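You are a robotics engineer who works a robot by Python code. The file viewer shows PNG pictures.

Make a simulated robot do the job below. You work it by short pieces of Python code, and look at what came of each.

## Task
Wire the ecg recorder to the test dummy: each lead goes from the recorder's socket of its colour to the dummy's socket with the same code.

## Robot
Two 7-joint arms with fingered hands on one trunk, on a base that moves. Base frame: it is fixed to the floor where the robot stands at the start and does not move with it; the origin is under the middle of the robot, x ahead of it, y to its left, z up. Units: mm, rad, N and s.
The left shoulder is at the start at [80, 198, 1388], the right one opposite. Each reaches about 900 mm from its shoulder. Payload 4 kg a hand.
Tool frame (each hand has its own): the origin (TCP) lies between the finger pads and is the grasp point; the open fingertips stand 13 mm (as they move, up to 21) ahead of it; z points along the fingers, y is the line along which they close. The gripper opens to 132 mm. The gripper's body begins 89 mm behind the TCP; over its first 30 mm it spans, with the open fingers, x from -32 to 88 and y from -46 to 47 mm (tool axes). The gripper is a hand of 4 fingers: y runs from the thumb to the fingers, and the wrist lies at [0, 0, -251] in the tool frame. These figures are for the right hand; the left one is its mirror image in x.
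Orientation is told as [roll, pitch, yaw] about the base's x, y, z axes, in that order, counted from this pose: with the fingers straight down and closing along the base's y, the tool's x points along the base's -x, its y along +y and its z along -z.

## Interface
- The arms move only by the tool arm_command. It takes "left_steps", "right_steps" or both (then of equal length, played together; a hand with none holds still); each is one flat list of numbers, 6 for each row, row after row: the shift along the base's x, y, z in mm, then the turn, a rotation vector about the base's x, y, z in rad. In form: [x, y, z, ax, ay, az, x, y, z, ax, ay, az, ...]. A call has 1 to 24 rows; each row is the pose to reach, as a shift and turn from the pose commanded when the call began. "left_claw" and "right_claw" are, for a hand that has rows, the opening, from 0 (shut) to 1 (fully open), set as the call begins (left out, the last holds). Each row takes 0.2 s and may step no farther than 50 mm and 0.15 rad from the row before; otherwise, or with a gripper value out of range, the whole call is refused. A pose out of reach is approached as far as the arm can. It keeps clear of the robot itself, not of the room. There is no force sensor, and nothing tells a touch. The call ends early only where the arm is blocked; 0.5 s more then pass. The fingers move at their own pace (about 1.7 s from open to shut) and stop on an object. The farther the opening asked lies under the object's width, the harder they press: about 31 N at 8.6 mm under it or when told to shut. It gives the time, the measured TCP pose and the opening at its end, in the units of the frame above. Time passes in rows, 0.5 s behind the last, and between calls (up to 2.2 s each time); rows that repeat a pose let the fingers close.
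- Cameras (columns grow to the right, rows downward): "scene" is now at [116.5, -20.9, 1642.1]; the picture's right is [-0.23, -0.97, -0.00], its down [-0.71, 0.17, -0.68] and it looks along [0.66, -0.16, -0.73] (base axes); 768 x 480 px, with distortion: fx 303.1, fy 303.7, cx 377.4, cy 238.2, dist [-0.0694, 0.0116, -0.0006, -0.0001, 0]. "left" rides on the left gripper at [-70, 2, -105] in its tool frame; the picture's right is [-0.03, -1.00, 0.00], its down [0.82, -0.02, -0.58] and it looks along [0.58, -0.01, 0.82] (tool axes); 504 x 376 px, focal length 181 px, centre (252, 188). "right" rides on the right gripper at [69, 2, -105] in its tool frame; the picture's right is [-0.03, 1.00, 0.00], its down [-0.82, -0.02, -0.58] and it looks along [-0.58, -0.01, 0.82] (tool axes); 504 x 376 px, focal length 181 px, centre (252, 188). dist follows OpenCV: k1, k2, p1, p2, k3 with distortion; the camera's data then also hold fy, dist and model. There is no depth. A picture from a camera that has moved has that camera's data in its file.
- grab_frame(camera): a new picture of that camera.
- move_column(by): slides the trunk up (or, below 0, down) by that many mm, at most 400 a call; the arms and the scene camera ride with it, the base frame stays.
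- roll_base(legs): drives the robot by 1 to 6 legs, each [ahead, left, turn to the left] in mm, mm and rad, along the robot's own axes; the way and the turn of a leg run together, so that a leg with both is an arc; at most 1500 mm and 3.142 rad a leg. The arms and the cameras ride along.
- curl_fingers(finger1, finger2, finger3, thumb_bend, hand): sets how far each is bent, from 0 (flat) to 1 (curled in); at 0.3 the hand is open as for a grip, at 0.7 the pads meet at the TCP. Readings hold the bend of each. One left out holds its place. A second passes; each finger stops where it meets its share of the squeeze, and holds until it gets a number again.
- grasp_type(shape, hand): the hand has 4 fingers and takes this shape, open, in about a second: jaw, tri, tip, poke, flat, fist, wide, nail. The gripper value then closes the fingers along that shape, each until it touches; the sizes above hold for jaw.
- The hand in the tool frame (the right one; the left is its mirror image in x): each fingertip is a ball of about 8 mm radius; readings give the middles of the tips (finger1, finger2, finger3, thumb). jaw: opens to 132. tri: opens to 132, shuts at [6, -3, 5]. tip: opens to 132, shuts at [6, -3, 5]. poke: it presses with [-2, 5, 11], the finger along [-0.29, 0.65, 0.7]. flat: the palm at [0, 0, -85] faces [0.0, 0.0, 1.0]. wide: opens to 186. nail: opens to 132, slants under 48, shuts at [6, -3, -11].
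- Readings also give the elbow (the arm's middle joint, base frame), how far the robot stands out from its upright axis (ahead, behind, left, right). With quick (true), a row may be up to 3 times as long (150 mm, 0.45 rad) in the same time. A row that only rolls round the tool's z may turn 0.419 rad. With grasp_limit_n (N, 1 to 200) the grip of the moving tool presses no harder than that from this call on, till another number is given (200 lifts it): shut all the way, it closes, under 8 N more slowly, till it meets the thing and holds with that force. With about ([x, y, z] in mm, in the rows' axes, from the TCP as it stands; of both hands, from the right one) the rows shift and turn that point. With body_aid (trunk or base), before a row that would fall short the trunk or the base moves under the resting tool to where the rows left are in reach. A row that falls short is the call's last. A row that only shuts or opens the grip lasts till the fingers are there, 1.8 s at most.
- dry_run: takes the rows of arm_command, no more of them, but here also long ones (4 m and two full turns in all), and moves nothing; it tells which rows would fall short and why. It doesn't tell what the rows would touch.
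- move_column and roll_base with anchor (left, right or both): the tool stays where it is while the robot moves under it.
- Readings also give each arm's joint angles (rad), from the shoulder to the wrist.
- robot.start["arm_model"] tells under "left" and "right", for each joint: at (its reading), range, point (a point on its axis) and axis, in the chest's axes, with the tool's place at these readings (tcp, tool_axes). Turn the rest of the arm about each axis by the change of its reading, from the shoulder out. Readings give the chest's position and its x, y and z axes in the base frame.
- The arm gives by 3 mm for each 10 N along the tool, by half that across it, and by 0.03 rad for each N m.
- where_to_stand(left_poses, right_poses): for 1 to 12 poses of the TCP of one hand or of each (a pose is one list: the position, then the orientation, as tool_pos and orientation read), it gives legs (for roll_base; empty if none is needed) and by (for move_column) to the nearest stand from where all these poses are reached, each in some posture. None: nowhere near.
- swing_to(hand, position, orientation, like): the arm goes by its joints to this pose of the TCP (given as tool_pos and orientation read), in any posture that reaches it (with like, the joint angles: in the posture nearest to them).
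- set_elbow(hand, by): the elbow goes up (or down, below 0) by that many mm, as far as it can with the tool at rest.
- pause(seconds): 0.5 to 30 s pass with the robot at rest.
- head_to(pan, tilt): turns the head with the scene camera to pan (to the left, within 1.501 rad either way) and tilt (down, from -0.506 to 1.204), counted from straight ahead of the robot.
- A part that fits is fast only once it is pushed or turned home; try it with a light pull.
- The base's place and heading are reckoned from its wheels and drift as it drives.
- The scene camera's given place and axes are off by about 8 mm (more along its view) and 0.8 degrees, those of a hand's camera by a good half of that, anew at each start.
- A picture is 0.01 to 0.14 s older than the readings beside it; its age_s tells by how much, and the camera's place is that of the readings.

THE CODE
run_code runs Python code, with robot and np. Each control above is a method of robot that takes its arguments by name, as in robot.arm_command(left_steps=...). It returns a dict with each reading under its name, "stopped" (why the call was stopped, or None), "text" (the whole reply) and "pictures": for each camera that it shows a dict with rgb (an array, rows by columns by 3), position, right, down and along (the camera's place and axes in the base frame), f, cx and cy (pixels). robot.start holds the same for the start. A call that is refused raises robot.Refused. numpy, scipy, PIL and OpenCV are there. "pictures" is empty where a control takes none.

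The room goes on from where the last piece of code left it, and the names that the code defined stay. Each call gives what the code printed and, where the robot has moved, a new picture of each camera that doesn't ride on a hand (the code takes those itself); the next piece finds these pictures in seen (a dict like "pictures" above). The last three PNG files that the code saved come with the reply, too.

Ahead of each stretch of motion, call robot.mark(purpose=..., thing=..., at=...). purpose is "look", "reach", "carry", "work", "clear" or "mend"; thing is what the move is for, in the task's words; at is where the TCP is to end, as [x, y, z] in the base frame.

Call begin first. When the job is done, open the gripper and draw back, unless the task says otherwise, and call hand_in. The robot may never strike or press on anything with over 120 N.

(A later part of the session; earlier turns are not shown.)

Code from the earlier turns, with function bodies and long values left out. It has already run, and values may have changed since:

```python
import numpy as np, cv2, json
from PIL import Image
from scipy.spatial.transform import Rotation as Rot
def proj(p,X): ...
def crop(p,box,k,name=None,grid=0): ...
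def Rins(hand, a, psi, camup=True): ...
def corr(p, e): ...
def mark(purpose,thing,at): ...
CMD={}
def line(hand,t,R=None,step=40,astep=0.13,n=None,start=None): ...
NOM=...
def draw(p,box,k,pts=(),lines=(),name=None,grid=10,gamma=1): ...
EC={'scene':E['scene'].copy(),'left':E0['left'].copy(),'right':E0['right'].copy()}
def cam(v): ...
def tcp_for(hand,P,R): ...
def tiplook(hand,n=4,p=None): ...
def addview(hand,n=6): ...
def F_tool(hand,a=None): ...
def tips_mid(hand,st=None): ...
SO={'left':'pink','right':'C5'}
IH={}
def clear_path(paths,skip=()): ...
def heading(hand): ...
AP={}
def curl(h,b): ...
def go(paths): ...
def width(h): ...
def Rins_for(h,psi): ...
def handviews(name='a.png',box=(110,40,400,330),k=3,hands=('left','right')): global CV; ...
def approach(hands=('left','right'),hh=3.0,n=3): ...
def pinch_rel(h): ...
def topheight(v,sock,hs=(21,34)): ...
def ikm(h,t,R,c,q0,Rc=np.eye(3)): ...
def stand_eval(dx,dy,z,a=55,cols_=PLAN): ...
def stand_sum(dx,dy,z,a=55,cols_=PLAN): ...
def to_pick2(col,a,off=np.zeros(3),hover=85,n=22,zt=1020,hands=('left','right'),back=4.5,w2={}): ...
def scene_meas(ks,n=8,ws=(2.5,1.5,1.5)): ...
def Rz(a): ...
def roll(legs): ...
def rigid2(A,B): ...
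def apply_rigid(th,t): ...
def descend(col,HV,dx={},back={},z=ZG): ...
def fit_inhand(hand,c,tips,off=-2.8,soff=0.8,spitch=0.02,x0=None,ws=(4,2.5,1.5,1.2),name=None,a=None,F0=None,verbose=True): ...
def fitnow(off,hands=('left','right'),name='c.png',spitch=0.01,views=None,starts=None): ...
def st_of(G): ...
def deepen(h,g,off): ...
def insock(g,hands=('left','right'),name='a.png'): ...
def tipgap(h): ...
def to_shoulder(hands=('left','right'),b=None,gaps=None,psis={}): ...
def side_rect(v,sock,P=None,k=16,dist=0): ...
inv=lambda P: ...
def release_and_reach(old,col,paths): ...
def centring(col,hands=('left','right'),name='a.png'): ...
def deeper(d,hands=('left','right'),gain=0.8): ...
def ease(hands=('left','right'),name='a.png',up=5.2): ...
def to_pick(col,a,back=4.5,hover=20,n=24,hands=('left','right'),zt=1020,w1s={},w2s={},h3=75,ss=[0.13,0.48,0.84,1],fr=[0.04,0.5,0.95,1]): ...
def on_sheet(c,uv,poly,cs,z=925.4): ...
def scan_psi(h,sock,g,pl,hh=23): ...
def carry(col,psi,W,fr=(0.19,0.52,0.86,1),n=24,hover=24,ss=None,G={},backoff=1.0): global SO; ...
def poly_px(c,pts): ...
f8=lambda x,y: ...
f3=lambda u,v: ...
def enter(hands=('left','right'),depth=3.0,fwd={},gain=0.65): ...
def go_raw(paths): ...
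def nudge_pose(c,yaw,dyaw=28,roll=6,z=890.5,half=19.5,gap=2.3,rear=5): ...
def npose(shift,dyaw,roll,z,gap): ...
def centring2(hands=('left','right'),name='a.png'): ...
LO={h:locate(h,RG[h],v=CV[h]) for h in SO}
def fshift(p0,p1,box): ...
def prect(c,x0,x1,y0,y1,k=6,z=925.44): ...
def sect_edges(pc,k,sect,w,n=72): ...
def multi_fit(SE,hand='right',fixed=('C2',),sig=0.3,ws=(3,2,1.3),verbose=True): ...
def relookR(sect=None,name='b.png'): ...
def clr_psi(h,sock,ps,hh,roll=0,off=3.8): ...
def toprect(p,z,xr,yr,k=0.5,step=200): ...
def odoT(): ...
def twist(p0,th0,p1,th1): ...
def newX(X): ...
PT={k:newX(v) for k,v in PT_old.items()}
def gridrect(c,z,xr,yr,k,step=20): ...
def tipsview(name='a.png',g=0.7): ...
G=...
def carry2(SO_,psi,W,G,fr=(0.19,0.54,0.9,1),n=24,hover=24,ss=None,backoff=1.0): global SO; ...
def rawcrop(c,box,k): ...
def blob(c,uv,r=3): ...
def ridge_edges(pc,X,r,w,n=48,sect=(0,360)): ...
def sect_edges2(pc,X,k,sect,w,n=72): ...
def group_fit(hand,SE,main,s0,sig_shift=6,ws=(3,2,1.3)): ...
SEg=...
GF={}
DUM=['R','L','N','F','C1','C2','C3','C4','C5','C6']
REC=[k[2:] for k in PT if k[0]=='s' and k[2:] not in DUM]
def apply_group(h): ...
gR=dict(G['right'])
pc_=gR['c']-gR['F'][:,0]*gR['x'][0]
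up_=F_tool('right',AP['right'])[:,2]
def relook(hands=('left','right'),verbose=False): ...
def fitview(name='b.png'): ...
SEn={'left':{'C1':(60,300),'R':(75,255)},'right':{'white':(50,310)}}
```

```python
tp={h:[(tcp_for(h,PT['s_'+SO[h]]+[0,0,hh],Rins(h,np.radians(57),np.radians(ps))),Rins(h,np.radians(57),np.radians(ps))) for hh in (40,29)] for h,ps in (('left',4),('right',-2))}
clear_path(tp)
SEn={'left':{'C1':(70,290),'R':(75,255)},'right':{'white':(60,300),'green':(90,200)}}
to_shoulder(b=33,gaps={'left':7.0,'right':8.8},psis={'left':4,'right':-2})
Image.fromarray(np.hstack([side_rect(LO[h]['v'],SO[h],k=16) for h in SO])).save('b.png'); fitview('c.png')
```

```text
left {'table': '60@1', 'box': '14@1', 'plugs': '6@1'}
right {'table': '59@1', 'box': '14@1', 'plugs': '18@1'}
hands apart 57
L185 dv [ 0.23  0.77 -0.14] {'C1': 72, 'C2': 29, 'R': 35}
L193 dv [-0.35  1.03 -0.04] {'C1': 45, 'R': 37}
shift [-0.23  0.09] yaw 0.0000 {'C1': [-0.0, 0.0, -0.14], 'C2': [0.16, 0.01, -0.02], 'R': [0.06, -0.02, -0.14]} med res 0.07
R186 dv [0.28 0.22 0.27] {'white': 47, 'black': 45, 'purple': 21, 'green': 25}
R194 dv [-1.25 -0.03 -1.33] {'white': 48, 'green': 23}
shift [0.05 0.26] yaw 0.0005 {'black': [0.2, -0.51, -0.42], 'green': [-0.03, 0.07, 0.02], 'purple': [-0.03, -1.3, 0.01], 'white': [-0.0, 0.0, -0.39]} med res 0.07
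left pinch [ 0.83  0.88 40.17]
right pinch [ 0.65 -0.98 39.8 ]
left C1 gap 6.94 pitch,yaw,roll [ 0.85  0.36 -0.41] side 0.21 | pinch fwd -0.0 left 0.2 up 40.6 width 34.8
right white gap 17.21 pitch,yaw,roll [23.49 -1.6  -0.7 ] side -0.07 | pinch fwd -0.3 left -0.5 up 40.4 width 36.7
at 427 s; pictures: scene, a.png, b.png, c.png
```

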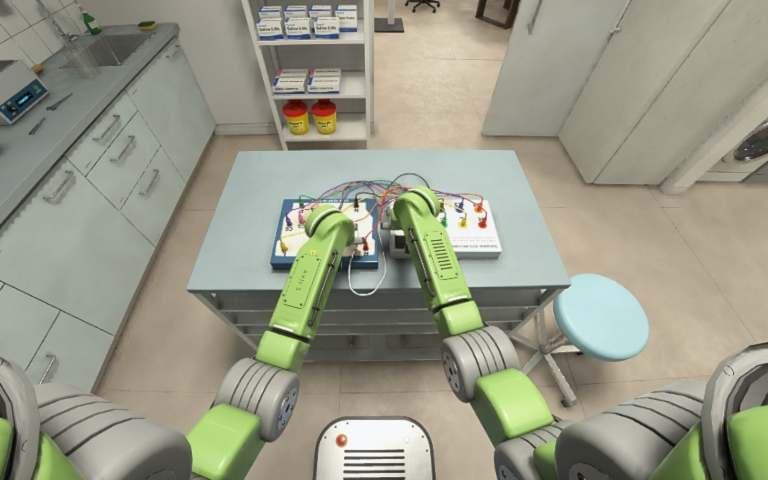

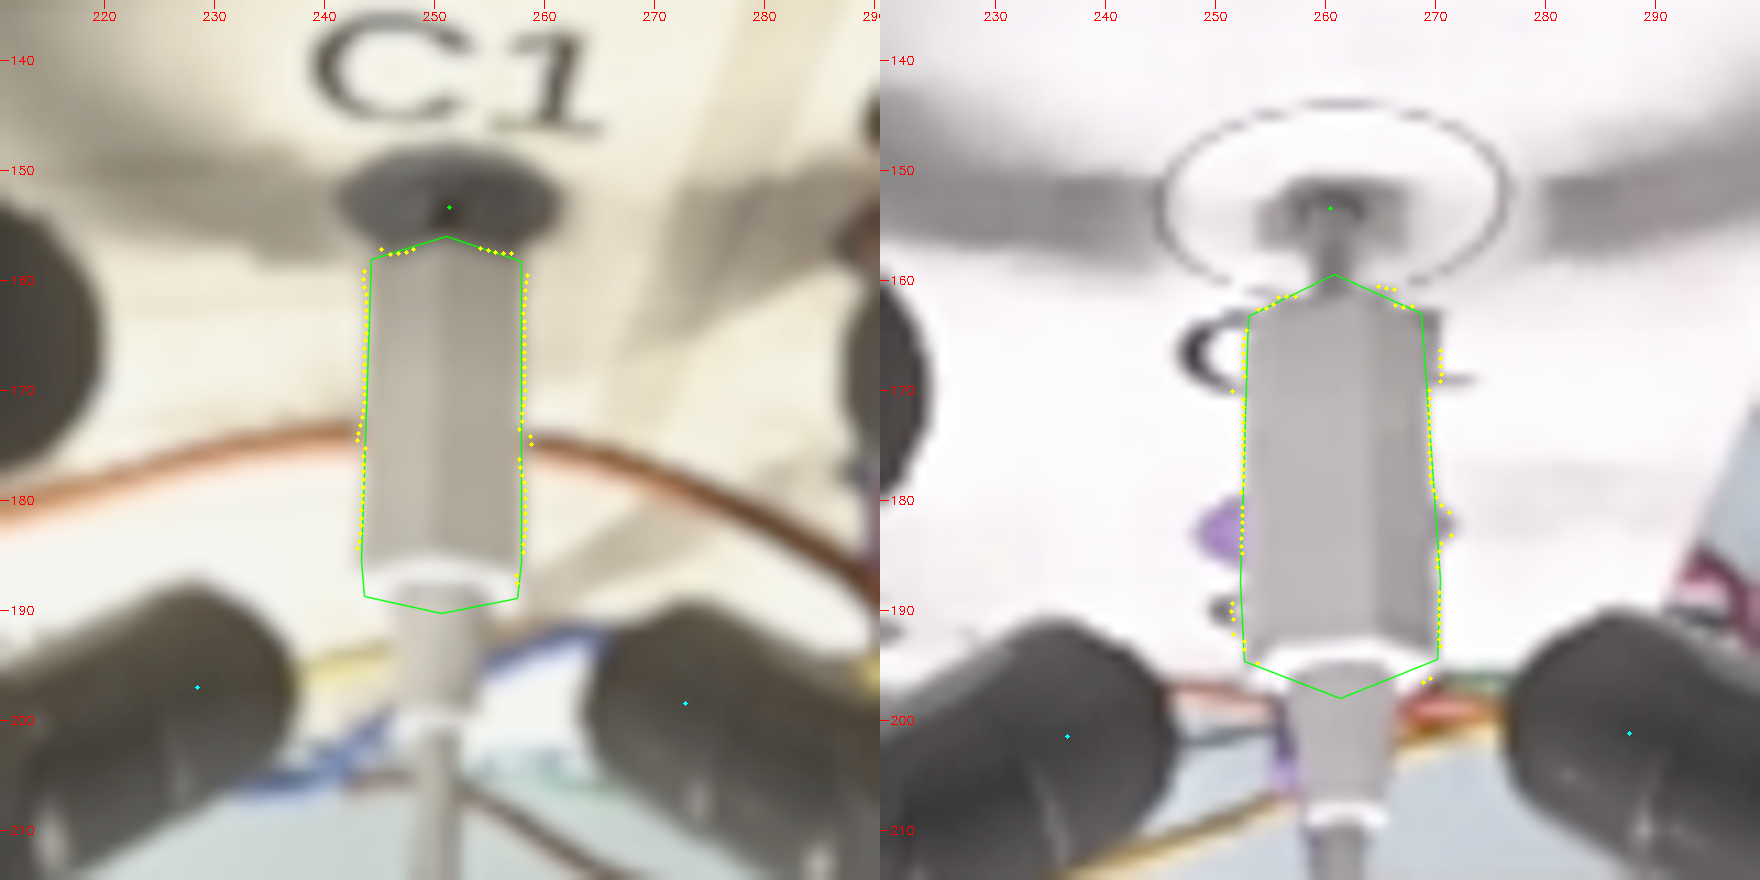

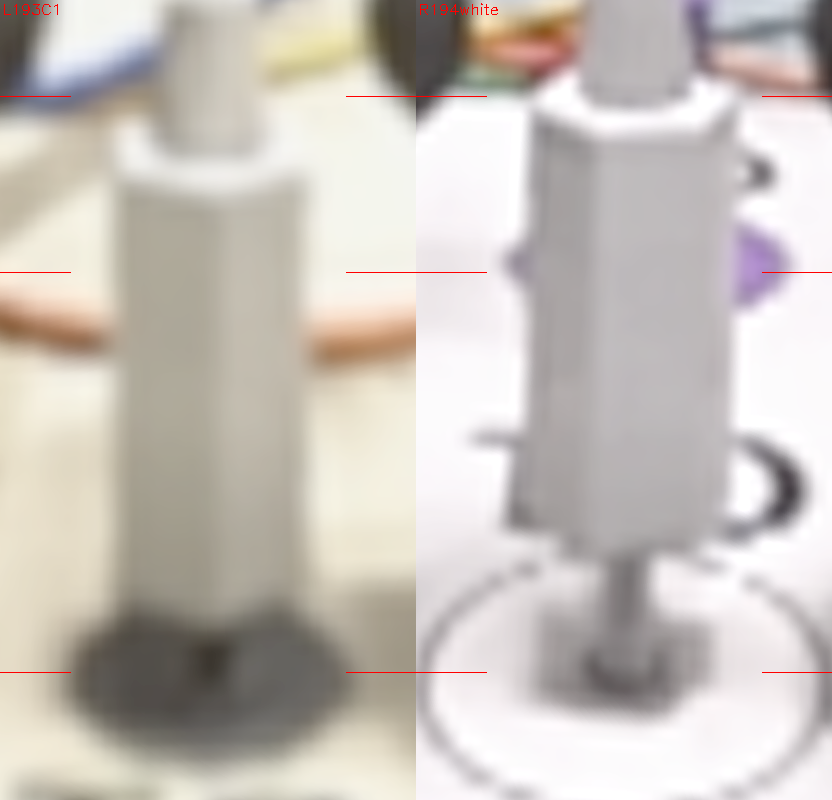

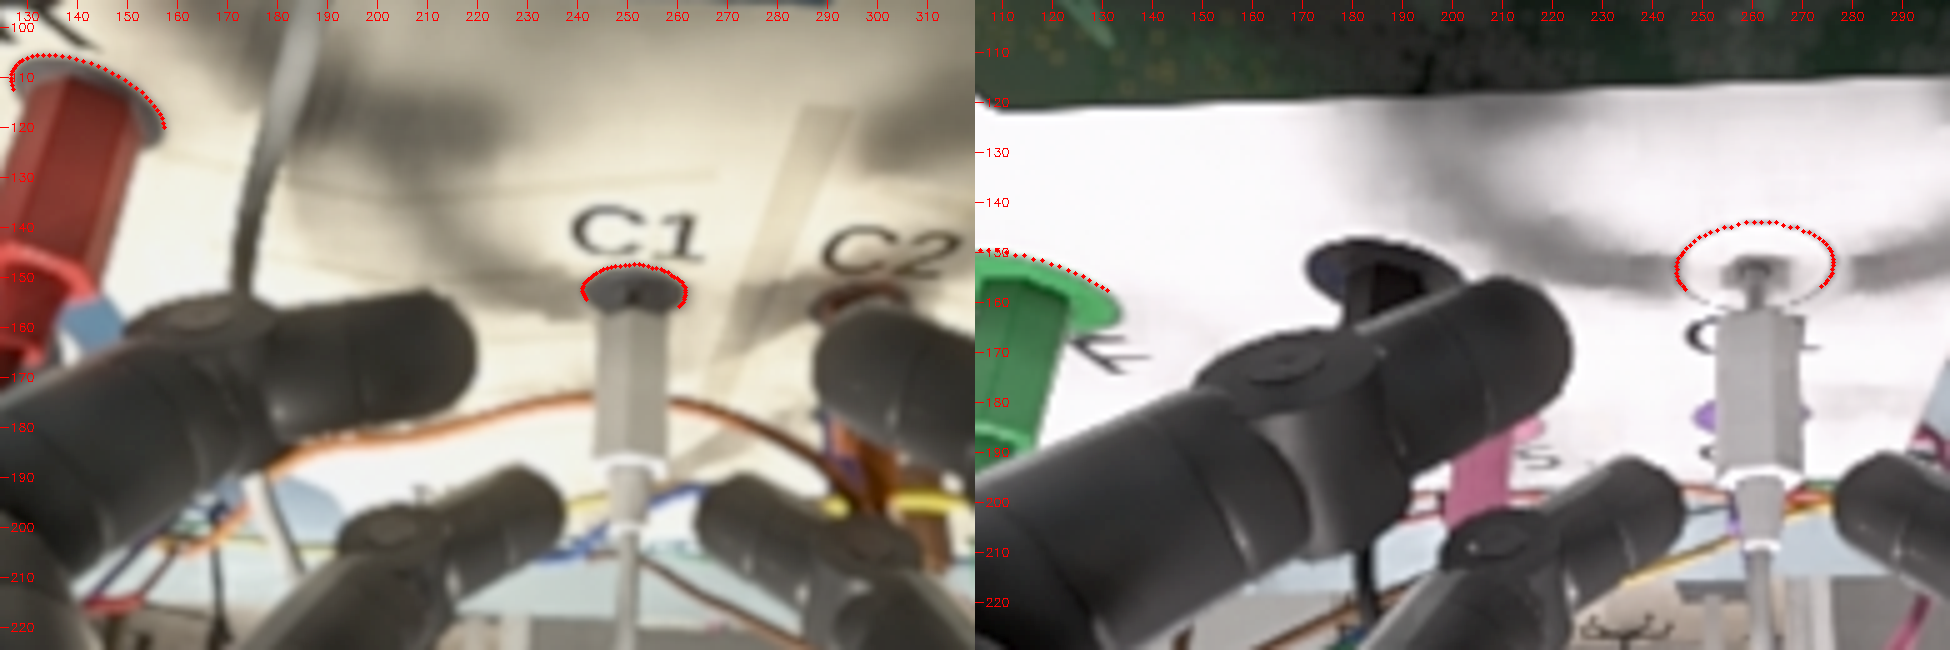

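```python
hands=('left','right')
cor={h:-pinch_rel(h)[0]*[1,1,0]*0.6 for h in hands}; up={h:pinch_rel(h)[0][2] for h in hands}; cor['right']+=heading('right')*0.6
go({h:line(h,CMD[h][0]+cor[h]+([0,0,2.5] if h=='right' else 0),n=1) for h in hands}); up['right']+=2.5
for h in hands: curl(h,0.70)
print([round(width(h),1) for h in hands],tips_mid('right').tolist())
Image.fromarray(np.hstack([crop(tiplook(h),(225,145,300,225),11,None,10) for h in hands])).save('a.png')
paths={}
for h in hands:
    t=CMD[h][0]; a_=line(h,t+[0,0,-3],n=1); paths[h]=a_+line(h,t+[0,0,(20.5 if h=='left' else 28.5)-up[h]],n=6,start=a_[-1])
SEn={'left':{'C1':(90,270),'R':(75,255)},'right':{'white':(70,290),'green':(90,200)}}
mark('work','plugs of the white lead',paths['left'][-1][0]); go(paths); relook(hands)
for h in hands: print(h,'pinch',pinch_rel(h)[1],'lag %.1f'%(LO[h]['t']-CMD[h][0])[2],width(h))
Image.fromarray(np.hstack([side_rect(LO[h]['v'],SO[h],k=16) for h in SO])).save('b.png')
```

```text
[18.6, 16.8] [[-18.0, 7.7, 5.9], [-18.4, -9.1, 4.9]]
L185 dv [ 0.19  0.72 -0.23] {'C1': 72, 'C2': 29, 'R': 35}
L195 dv [-0.17  0.29  0.03] {'C1': 37, 'R': 37}
shift [-0.12 -0.05] yaw -0.0003 {'C1': [-0.0, 0.0, -0.14], 'C2': [0.15, 0.0, -0.02], 'R': [0.05, -0.02, -0.17]} med res 0.07
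R186 dv [-0.03  0.36  0.34] {'white': 47, 'black': 45, 'purple': 21, 'green': 25}
R196 dv [ 0.33 -0.67 -0.64] {'white': 48, 'green': 21}
shift [ 0.2  -0.36] yaw -0.0016 {'black': [0.21, -0.53, -0.41], 'green': [-0.05, 0.06, 0.03], 'purple': [-0.03, -1.23, 0.01], 'white': [-0.0, 0.0, -0.37]} med res 0.08
left pinch [ 0.9  -0.46 30.4 ] lag 11.1 18.944920163463344
right pinch [ 0.49  1.18 37.02] lag 7.7 18.40923681199196
at 432 s; pictures: scene, a.png, b.png
```

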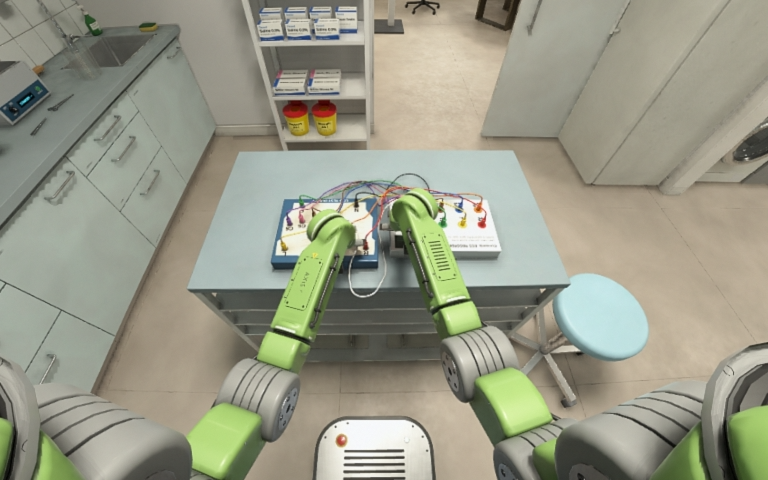

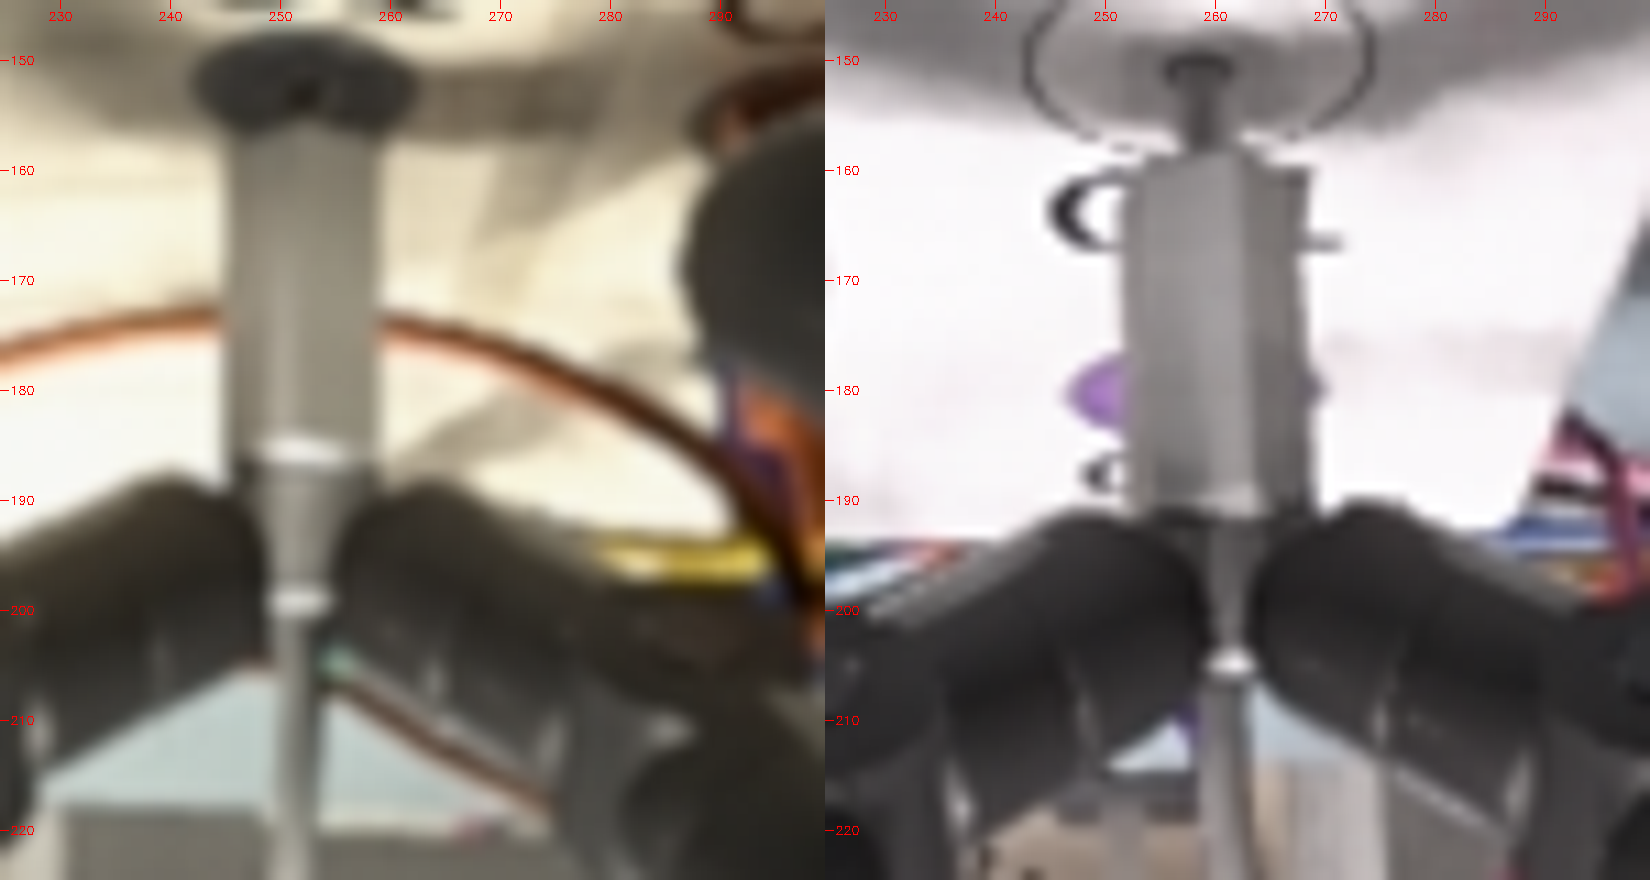

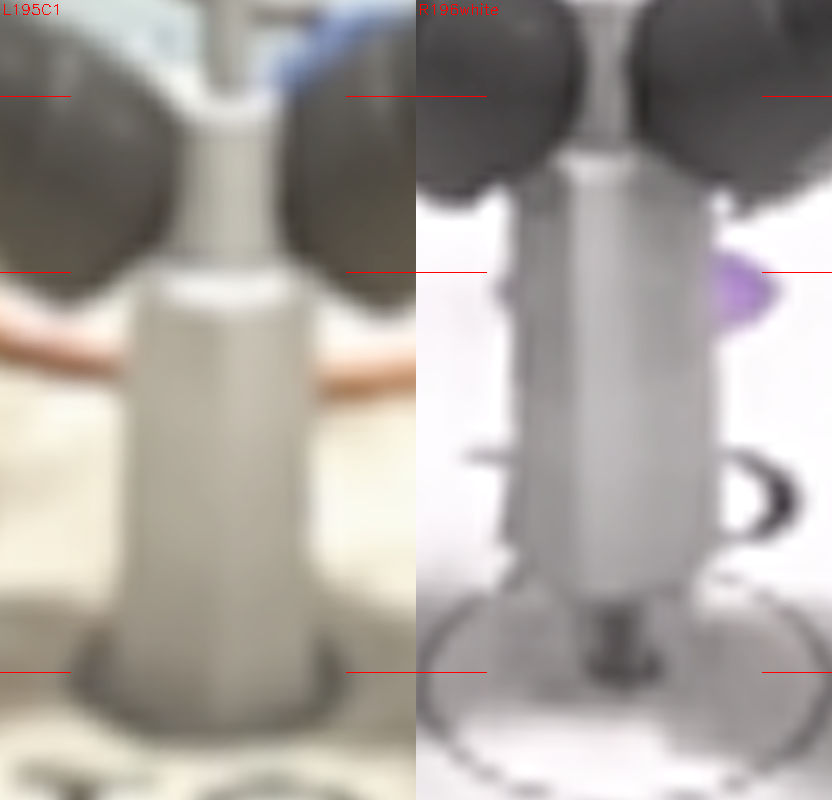

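```python
c=cam(addview('left',8)); uv=proj(c,PT['s_white']+[0,0,20])[0]; print(uv)
u,v=uv.astype(int); tR=LO['right']['t']+tips_mid('right')@LO['right']['R'].T
im1=draw(c,(max(u-45,0),v-50,max(u-45,0)+90,v+50),9,[(proj(c,[PT['s_white']+[0,0,z] for z in(0,10,20,30,40)]),(0,255,0)),(proj(c,tR),(0,255,255))],[],gamma=0.7)
im2=crop(dict(rgb=(255*(LO['right']['cam']['rgb']/255.)**0.6).astype(np.uint8)),(225,145,300,225),11,None,10)
H=max(im1.shape[0],im2.shape[0]); pad=lambda a:np.vstack([a,np.zeros((H-a.shape[0],a.shape[1],3),np.uint8)])
Image.fromarray(np.hstack([pad(im1),pad(im2)])).save('a.png'); print(tips_mid('right').tolist())
crop(c,(0,0,504,376),3,'b.png')
```

```text
[ 54.99 193.33]
[[-17.9, 9.3, 5.2], [-18.4, -9.1, 4.9]]
at 432 s; pictures: a.png, b.png
```

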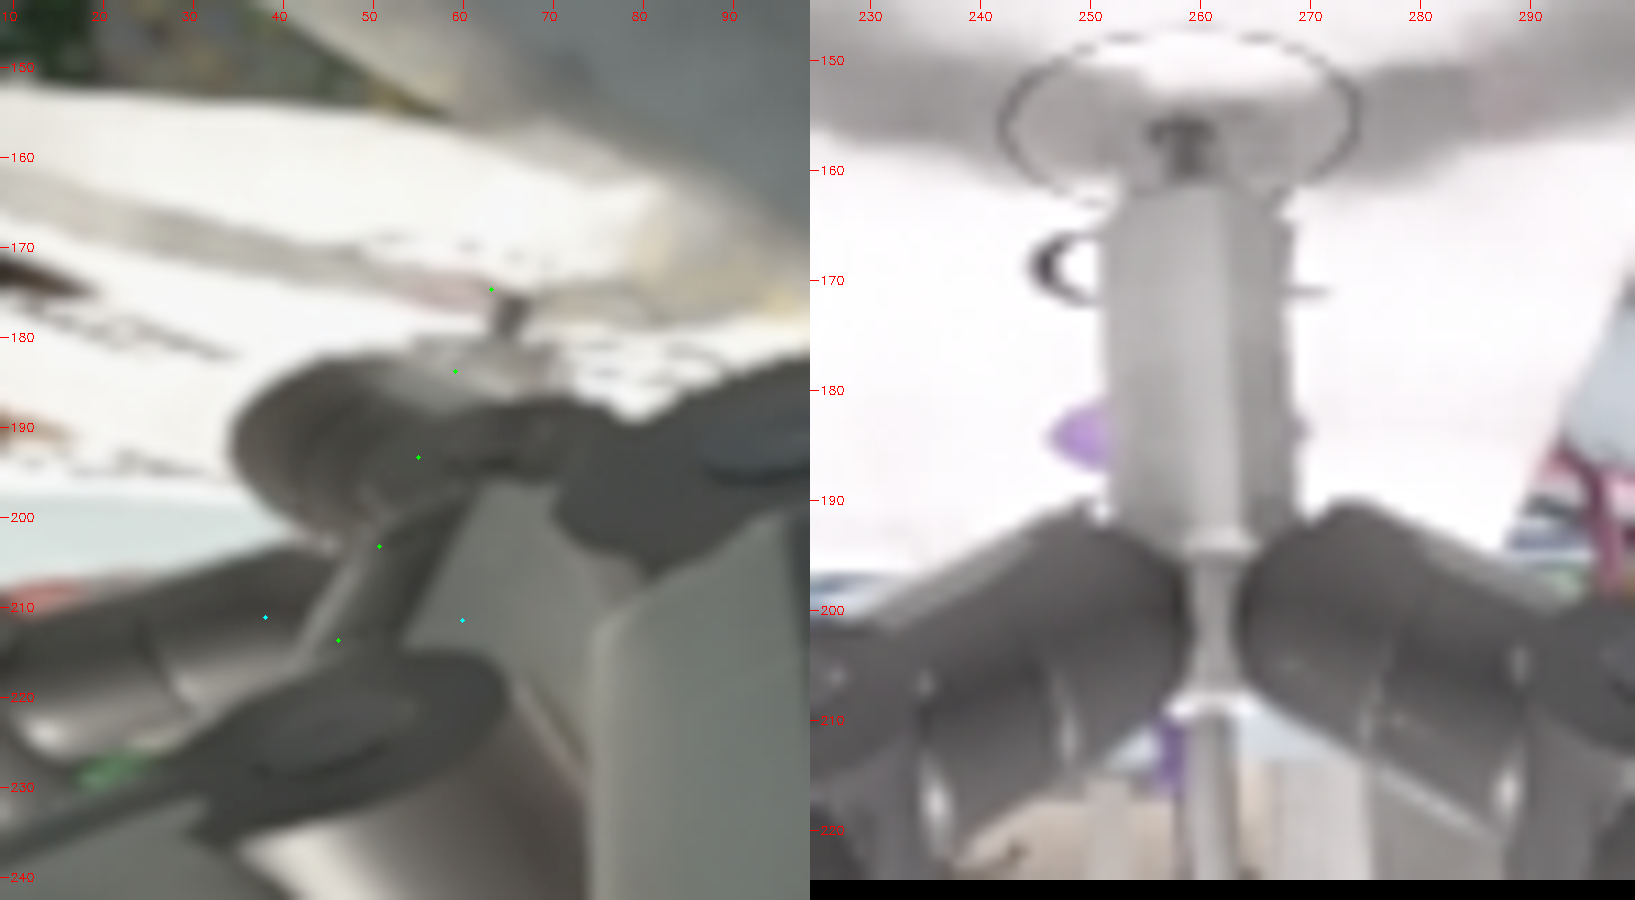

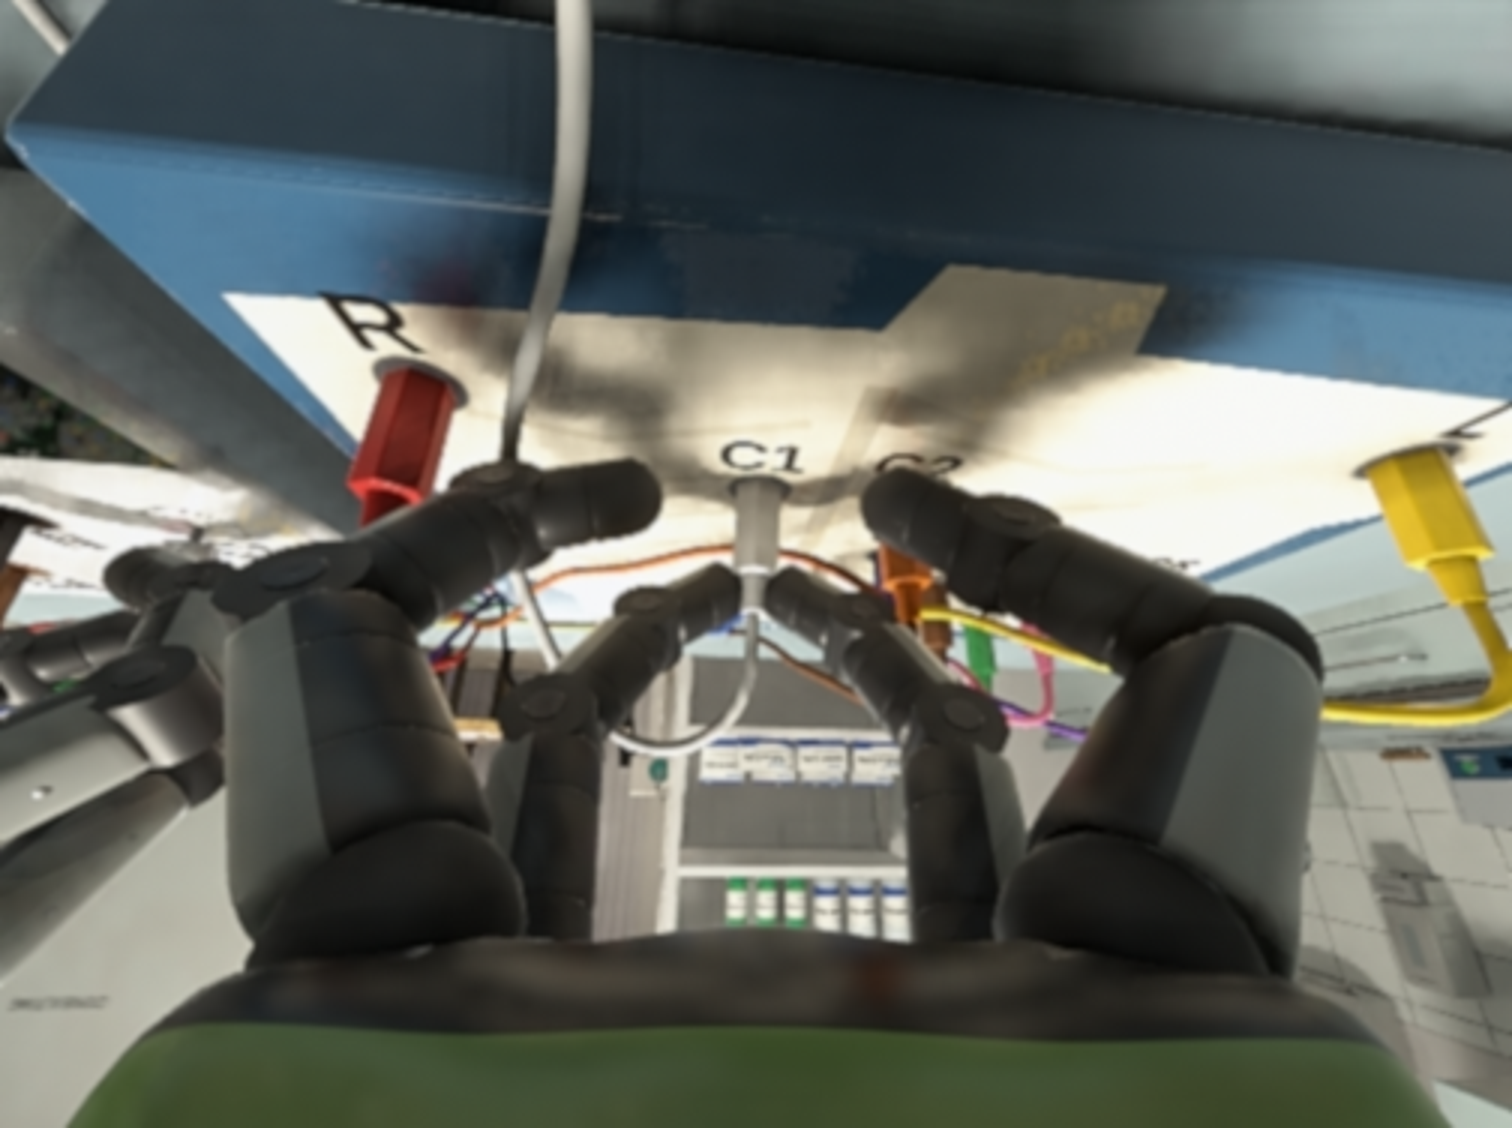

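```python
import inspect
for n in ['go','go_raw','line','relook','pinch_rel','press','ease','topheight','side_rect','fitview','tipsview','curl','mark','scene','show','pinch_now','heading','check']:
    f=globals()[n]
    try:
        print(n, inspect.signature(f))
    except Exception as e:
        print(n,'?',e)
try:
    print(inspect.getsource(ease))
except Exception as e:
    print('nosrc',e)
print(CMD)
print(SO)
```

```text
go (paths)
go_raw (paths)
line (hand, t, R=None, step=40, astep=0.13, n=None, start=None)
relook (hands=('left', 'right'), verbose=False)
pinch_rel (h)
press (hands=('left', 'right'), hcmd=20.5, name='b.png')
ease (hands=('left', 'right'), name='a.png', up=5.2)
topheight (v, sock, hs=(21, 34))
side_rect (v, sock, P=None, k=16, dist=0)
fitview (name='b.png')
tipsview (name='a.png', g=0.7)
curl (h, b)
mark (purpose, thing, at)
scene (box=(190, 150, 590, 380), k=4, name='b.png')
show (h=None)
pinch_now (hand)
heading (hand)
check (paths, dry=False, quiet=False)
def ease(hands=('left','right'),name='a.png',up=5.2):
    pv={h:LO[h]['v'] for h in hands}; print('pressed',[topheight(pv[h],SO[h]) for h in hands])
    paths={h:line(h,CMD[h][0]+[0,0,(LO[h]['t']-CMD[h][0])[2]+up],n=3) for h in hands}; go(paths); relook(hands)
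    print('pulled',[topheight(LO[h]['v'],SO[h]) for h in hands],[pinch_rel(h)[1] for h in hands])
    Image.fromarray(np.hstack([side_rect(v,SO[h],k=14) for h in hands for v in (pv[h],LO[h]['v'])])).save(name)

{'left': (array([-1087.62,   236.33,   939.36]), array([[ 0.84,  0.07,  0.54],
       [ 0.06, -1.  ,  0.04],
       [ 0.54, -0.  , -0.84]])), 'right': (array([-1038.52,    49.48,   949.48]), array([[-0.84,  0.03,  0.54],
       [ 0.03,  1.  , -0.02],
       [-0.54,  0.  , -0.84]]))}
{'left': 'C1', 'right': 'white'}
at 432 s; pictures: none, as the robot has not moved
```

```python
relook(('left','right'),verbose=True)
for h in ('left','right'):
    print(h, pinch_rel(h), topheight(LO[h]['v'],SO[h]))
v=LO['right']['v']
Image.fromarray(np.hstack([side_rect(v,'white',k=16)])).save('a.png')
im=Image.fromarray(v['rgb']).crop((152,88,352,288)).resize((1000,1000),Image.BICUBIC); im.save('b.png')
print(v.keys())
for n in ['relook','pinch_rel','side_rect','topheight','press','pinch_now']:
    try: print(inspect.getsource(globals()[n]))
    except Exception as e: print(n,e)
```

```text
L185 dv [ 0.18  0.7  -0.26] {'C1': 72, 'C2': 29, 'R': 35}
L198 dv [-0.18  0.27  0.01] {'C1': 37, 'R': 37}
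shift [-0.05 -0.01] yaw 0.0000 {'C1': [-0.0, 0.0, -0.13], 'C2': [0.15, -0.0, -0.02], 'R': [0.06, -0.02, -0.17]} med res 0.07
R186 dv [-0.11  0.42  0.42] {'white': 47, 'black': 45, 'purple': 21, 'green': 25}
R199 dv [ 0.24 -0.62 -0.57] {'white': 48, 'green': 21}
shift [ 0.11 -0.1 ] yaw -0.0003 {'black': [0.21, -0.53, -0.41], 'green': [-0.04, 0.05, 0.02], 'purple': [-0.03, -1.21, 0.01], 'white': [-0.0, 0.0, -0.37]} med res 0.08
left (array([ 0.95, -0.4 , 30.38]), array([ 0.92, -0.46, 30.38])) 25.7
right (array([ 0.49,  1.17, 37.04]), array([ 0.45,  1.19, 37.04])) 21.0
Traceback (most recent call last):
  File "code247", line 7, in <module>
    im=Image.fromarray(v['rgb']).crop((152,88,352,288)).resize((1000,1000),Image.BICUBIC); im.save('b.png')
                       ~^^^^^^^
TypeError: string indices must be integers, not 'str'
at 432 s; pictures: a.png
```

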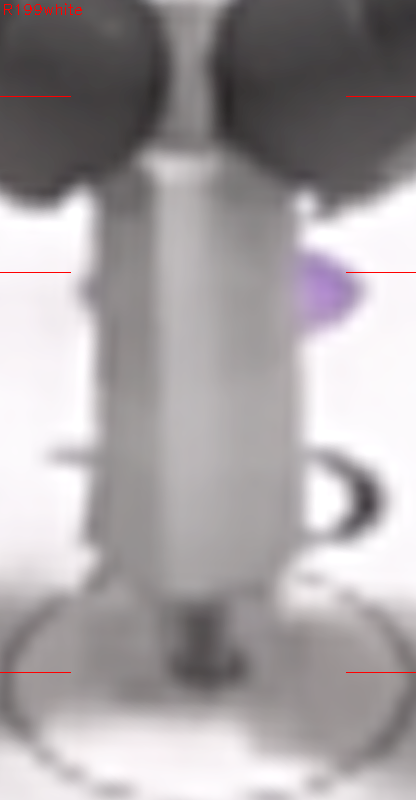

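```python
tipsview('a.png')
```

```text
at 432 s; pictures: a.png
```

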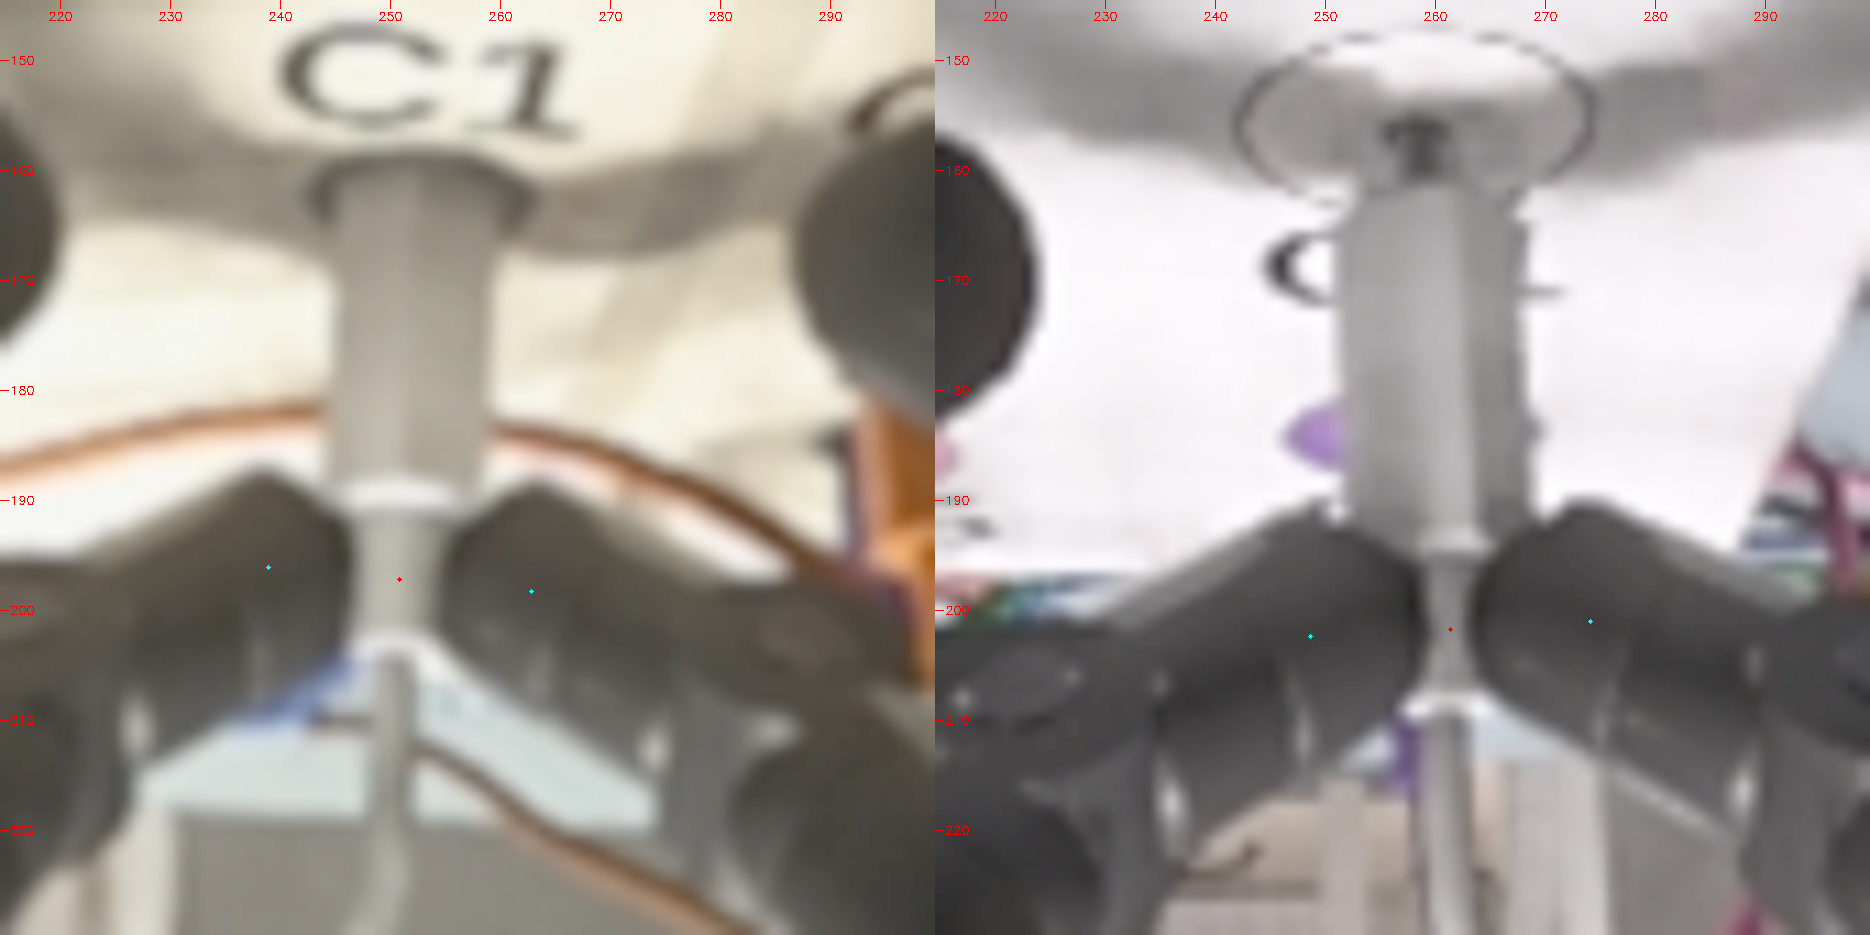

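```python
pvL=LO['left']['v']
lagL=(LO['left']['t']-CMD['left'][0])[2]; lagR=(LO['right']['t']-CMD['right'][0])[2]
print(lagL,lagR,[round(width(h),1) for h in CMD])
paths={'left':line('left',CMD['left'][0]+[0,0,lagL+5.2],n=3),'right':line('right',CMD['right'][0]+[0,0,lagR+1.0],n=3)}
mark('work','plugs of the white lead',paths['left'][-1][0])
try:
    go(paths)
except Exception as e:
    print('check failed',e); go_raw(paths)
mark('mend','recorder plug of the white lead',CMD['right'][0])
curl('right',0.645)
relook()
print([topheight(LO[h]['v'],SO[h]) for h in CMD],[pinch_rel(h)[1] for h in CMD],[round(width(h),1) for h in CMD])
Image.fromarray(np.hstack([side_rect(pvL,'C1',k=14),side_rect(LO['left']['v'],'C1',k=14),side_rect(LO['right']['v'],'white',k=14)])).save('b.png')
tipsview('a.png')
```

```text
11.135590020008408 7.707992435999813 [18.9, 18.4]
L185 dv [ 0.32  0.77 -0.01] {'C1': 72, 'C2': 29, 'R': 35}
L200 dv [-0.52  0.24 -0.6 ] {'C1': 35, 'R': 35}
shift [0.21 0.16] yaw 0.0004 {'C1': [-0.0, 0.0, -0.13], 'C2': [0.16, -0.01, -0.02], 'R': [0.09, 0.02, -0.14]} med res 0.08
R186 dv [-0.    0.39  0.41] {'white': 47, 'black': 45, 'purple': 21, 'green': 25}
R201 dv [-0.02 -0.12 -0.83] {'white': 48, 'green': 23}
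shift [0.   0.12] yaw 0.0001 {'black': [0.21, -0.53, -0.41], 'green': [-0.03, 0.07, 0.03], 'purple': [-0.03, -1.21, 0.01], 'white': [-0.0, 0.0, -0.36]} med res 0.07
[25.5, 32.9] [array([ 0.68, -0.12, 36.21]), array([ 1.54,  0.76, 37.02])] [18.1, 36.1]
at 434 s; pictures: scene, b.png, a.png
```

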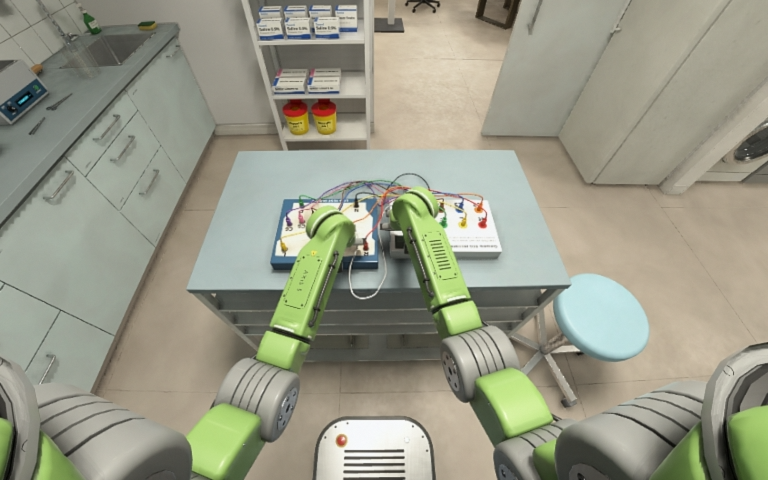

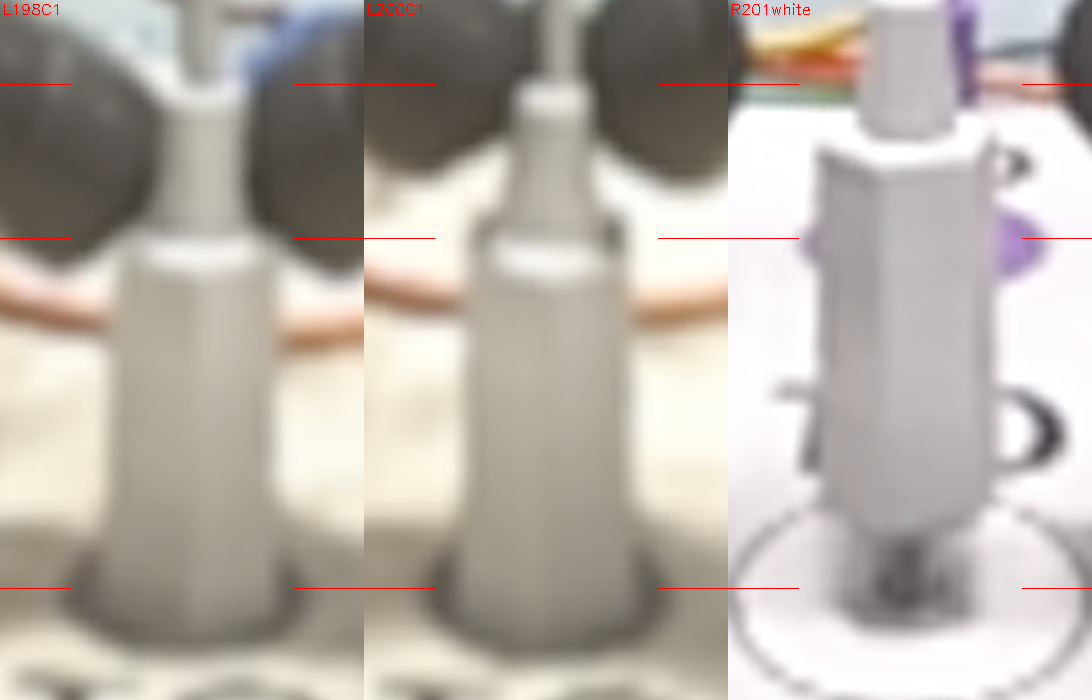

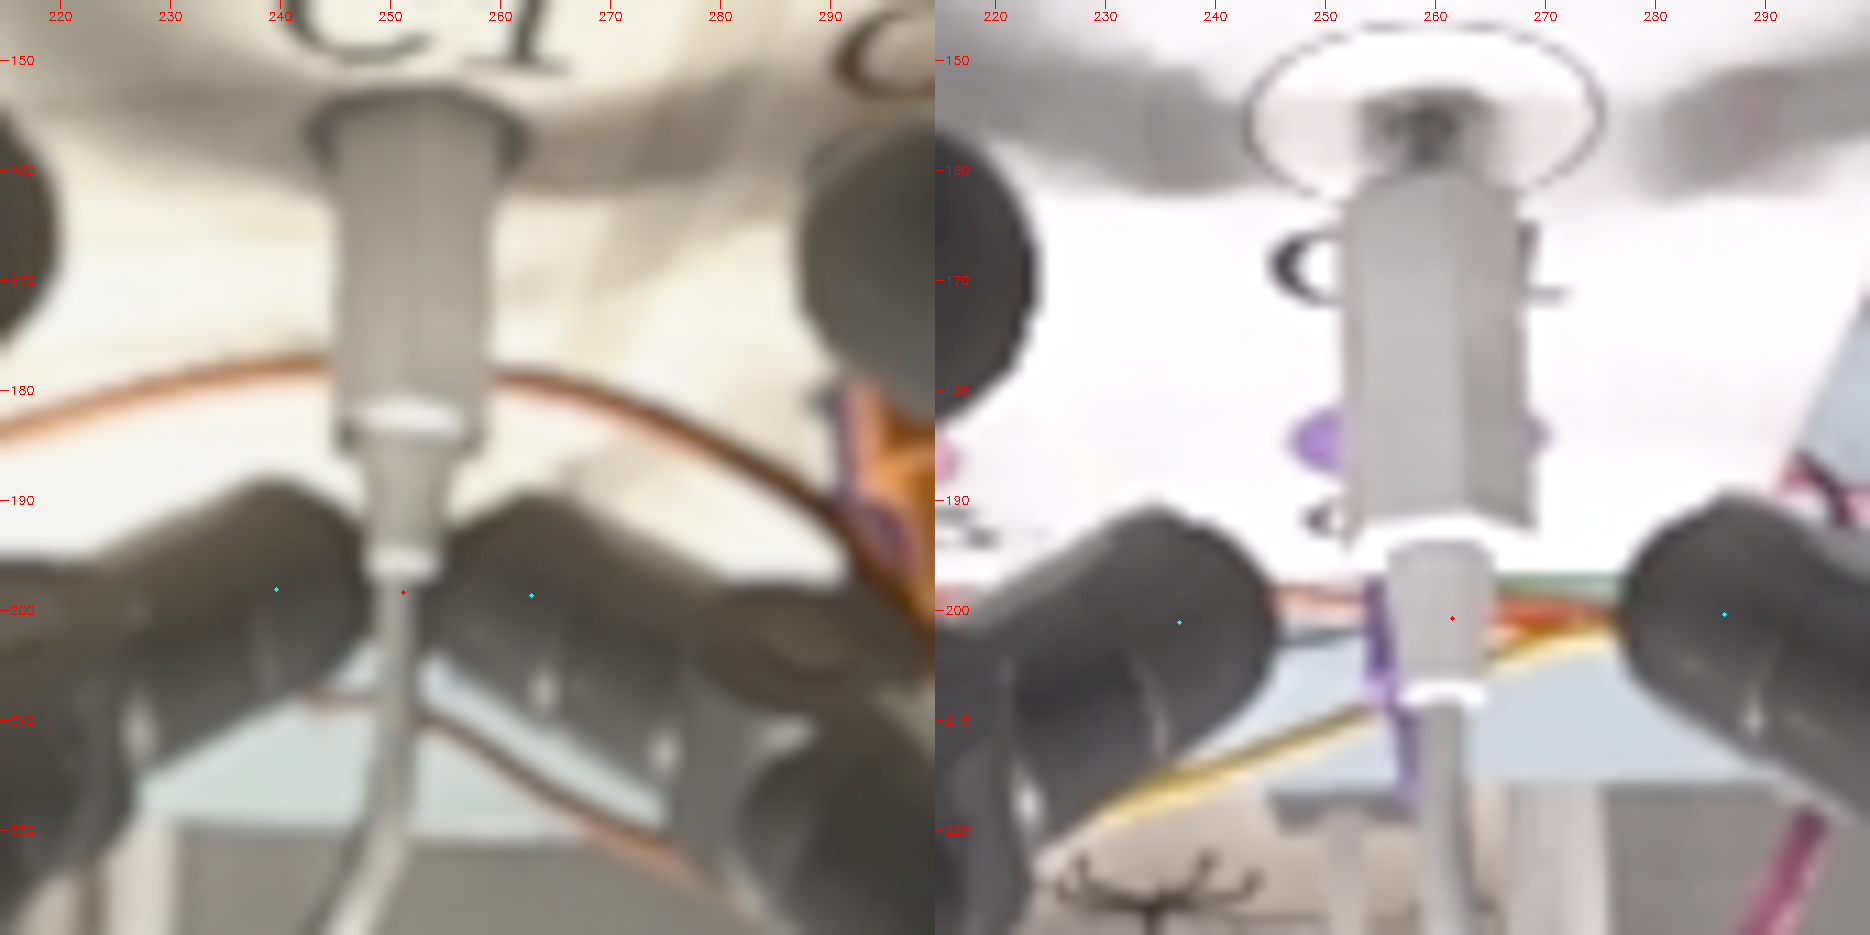

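```python
vl=LO['left']['v']; c=cam(vl); S_=PT['s_white']
print(c['position'],cam(LO['right']['v'])['position'],S_)
pts=np.array([S_+[0,0,z] for z in (0,8,33,43)])
uv=proj(c,pts); print(uv)
u0,v0=uv.mean(0)
box=(int(u0-50),int(v0-50),int(u0+50),int(v0+50))
a=draw(c,box,9,[(uv,(255,0,0))],[],gamma=0.9)
Image.fromarray(np.rot90(a,2).copy()).save('a.png')
Image.fromarray(np.rot90(c['rgb'],2).copy()).resize((1512,1128),Image.BICUBIC).save('b.png')
```

```text
[-1202.7    226.09  1008.62] [-1145.65    49.6   1002.33] [-1021.33    49.     925.4 ]
[[ 65.67 170.7 ]
 [ 62.46 177.76]
 [ 51.68 201.41]
 [ 47.04 211.61]]
at 434 s; pictures: a.png, b.png
```

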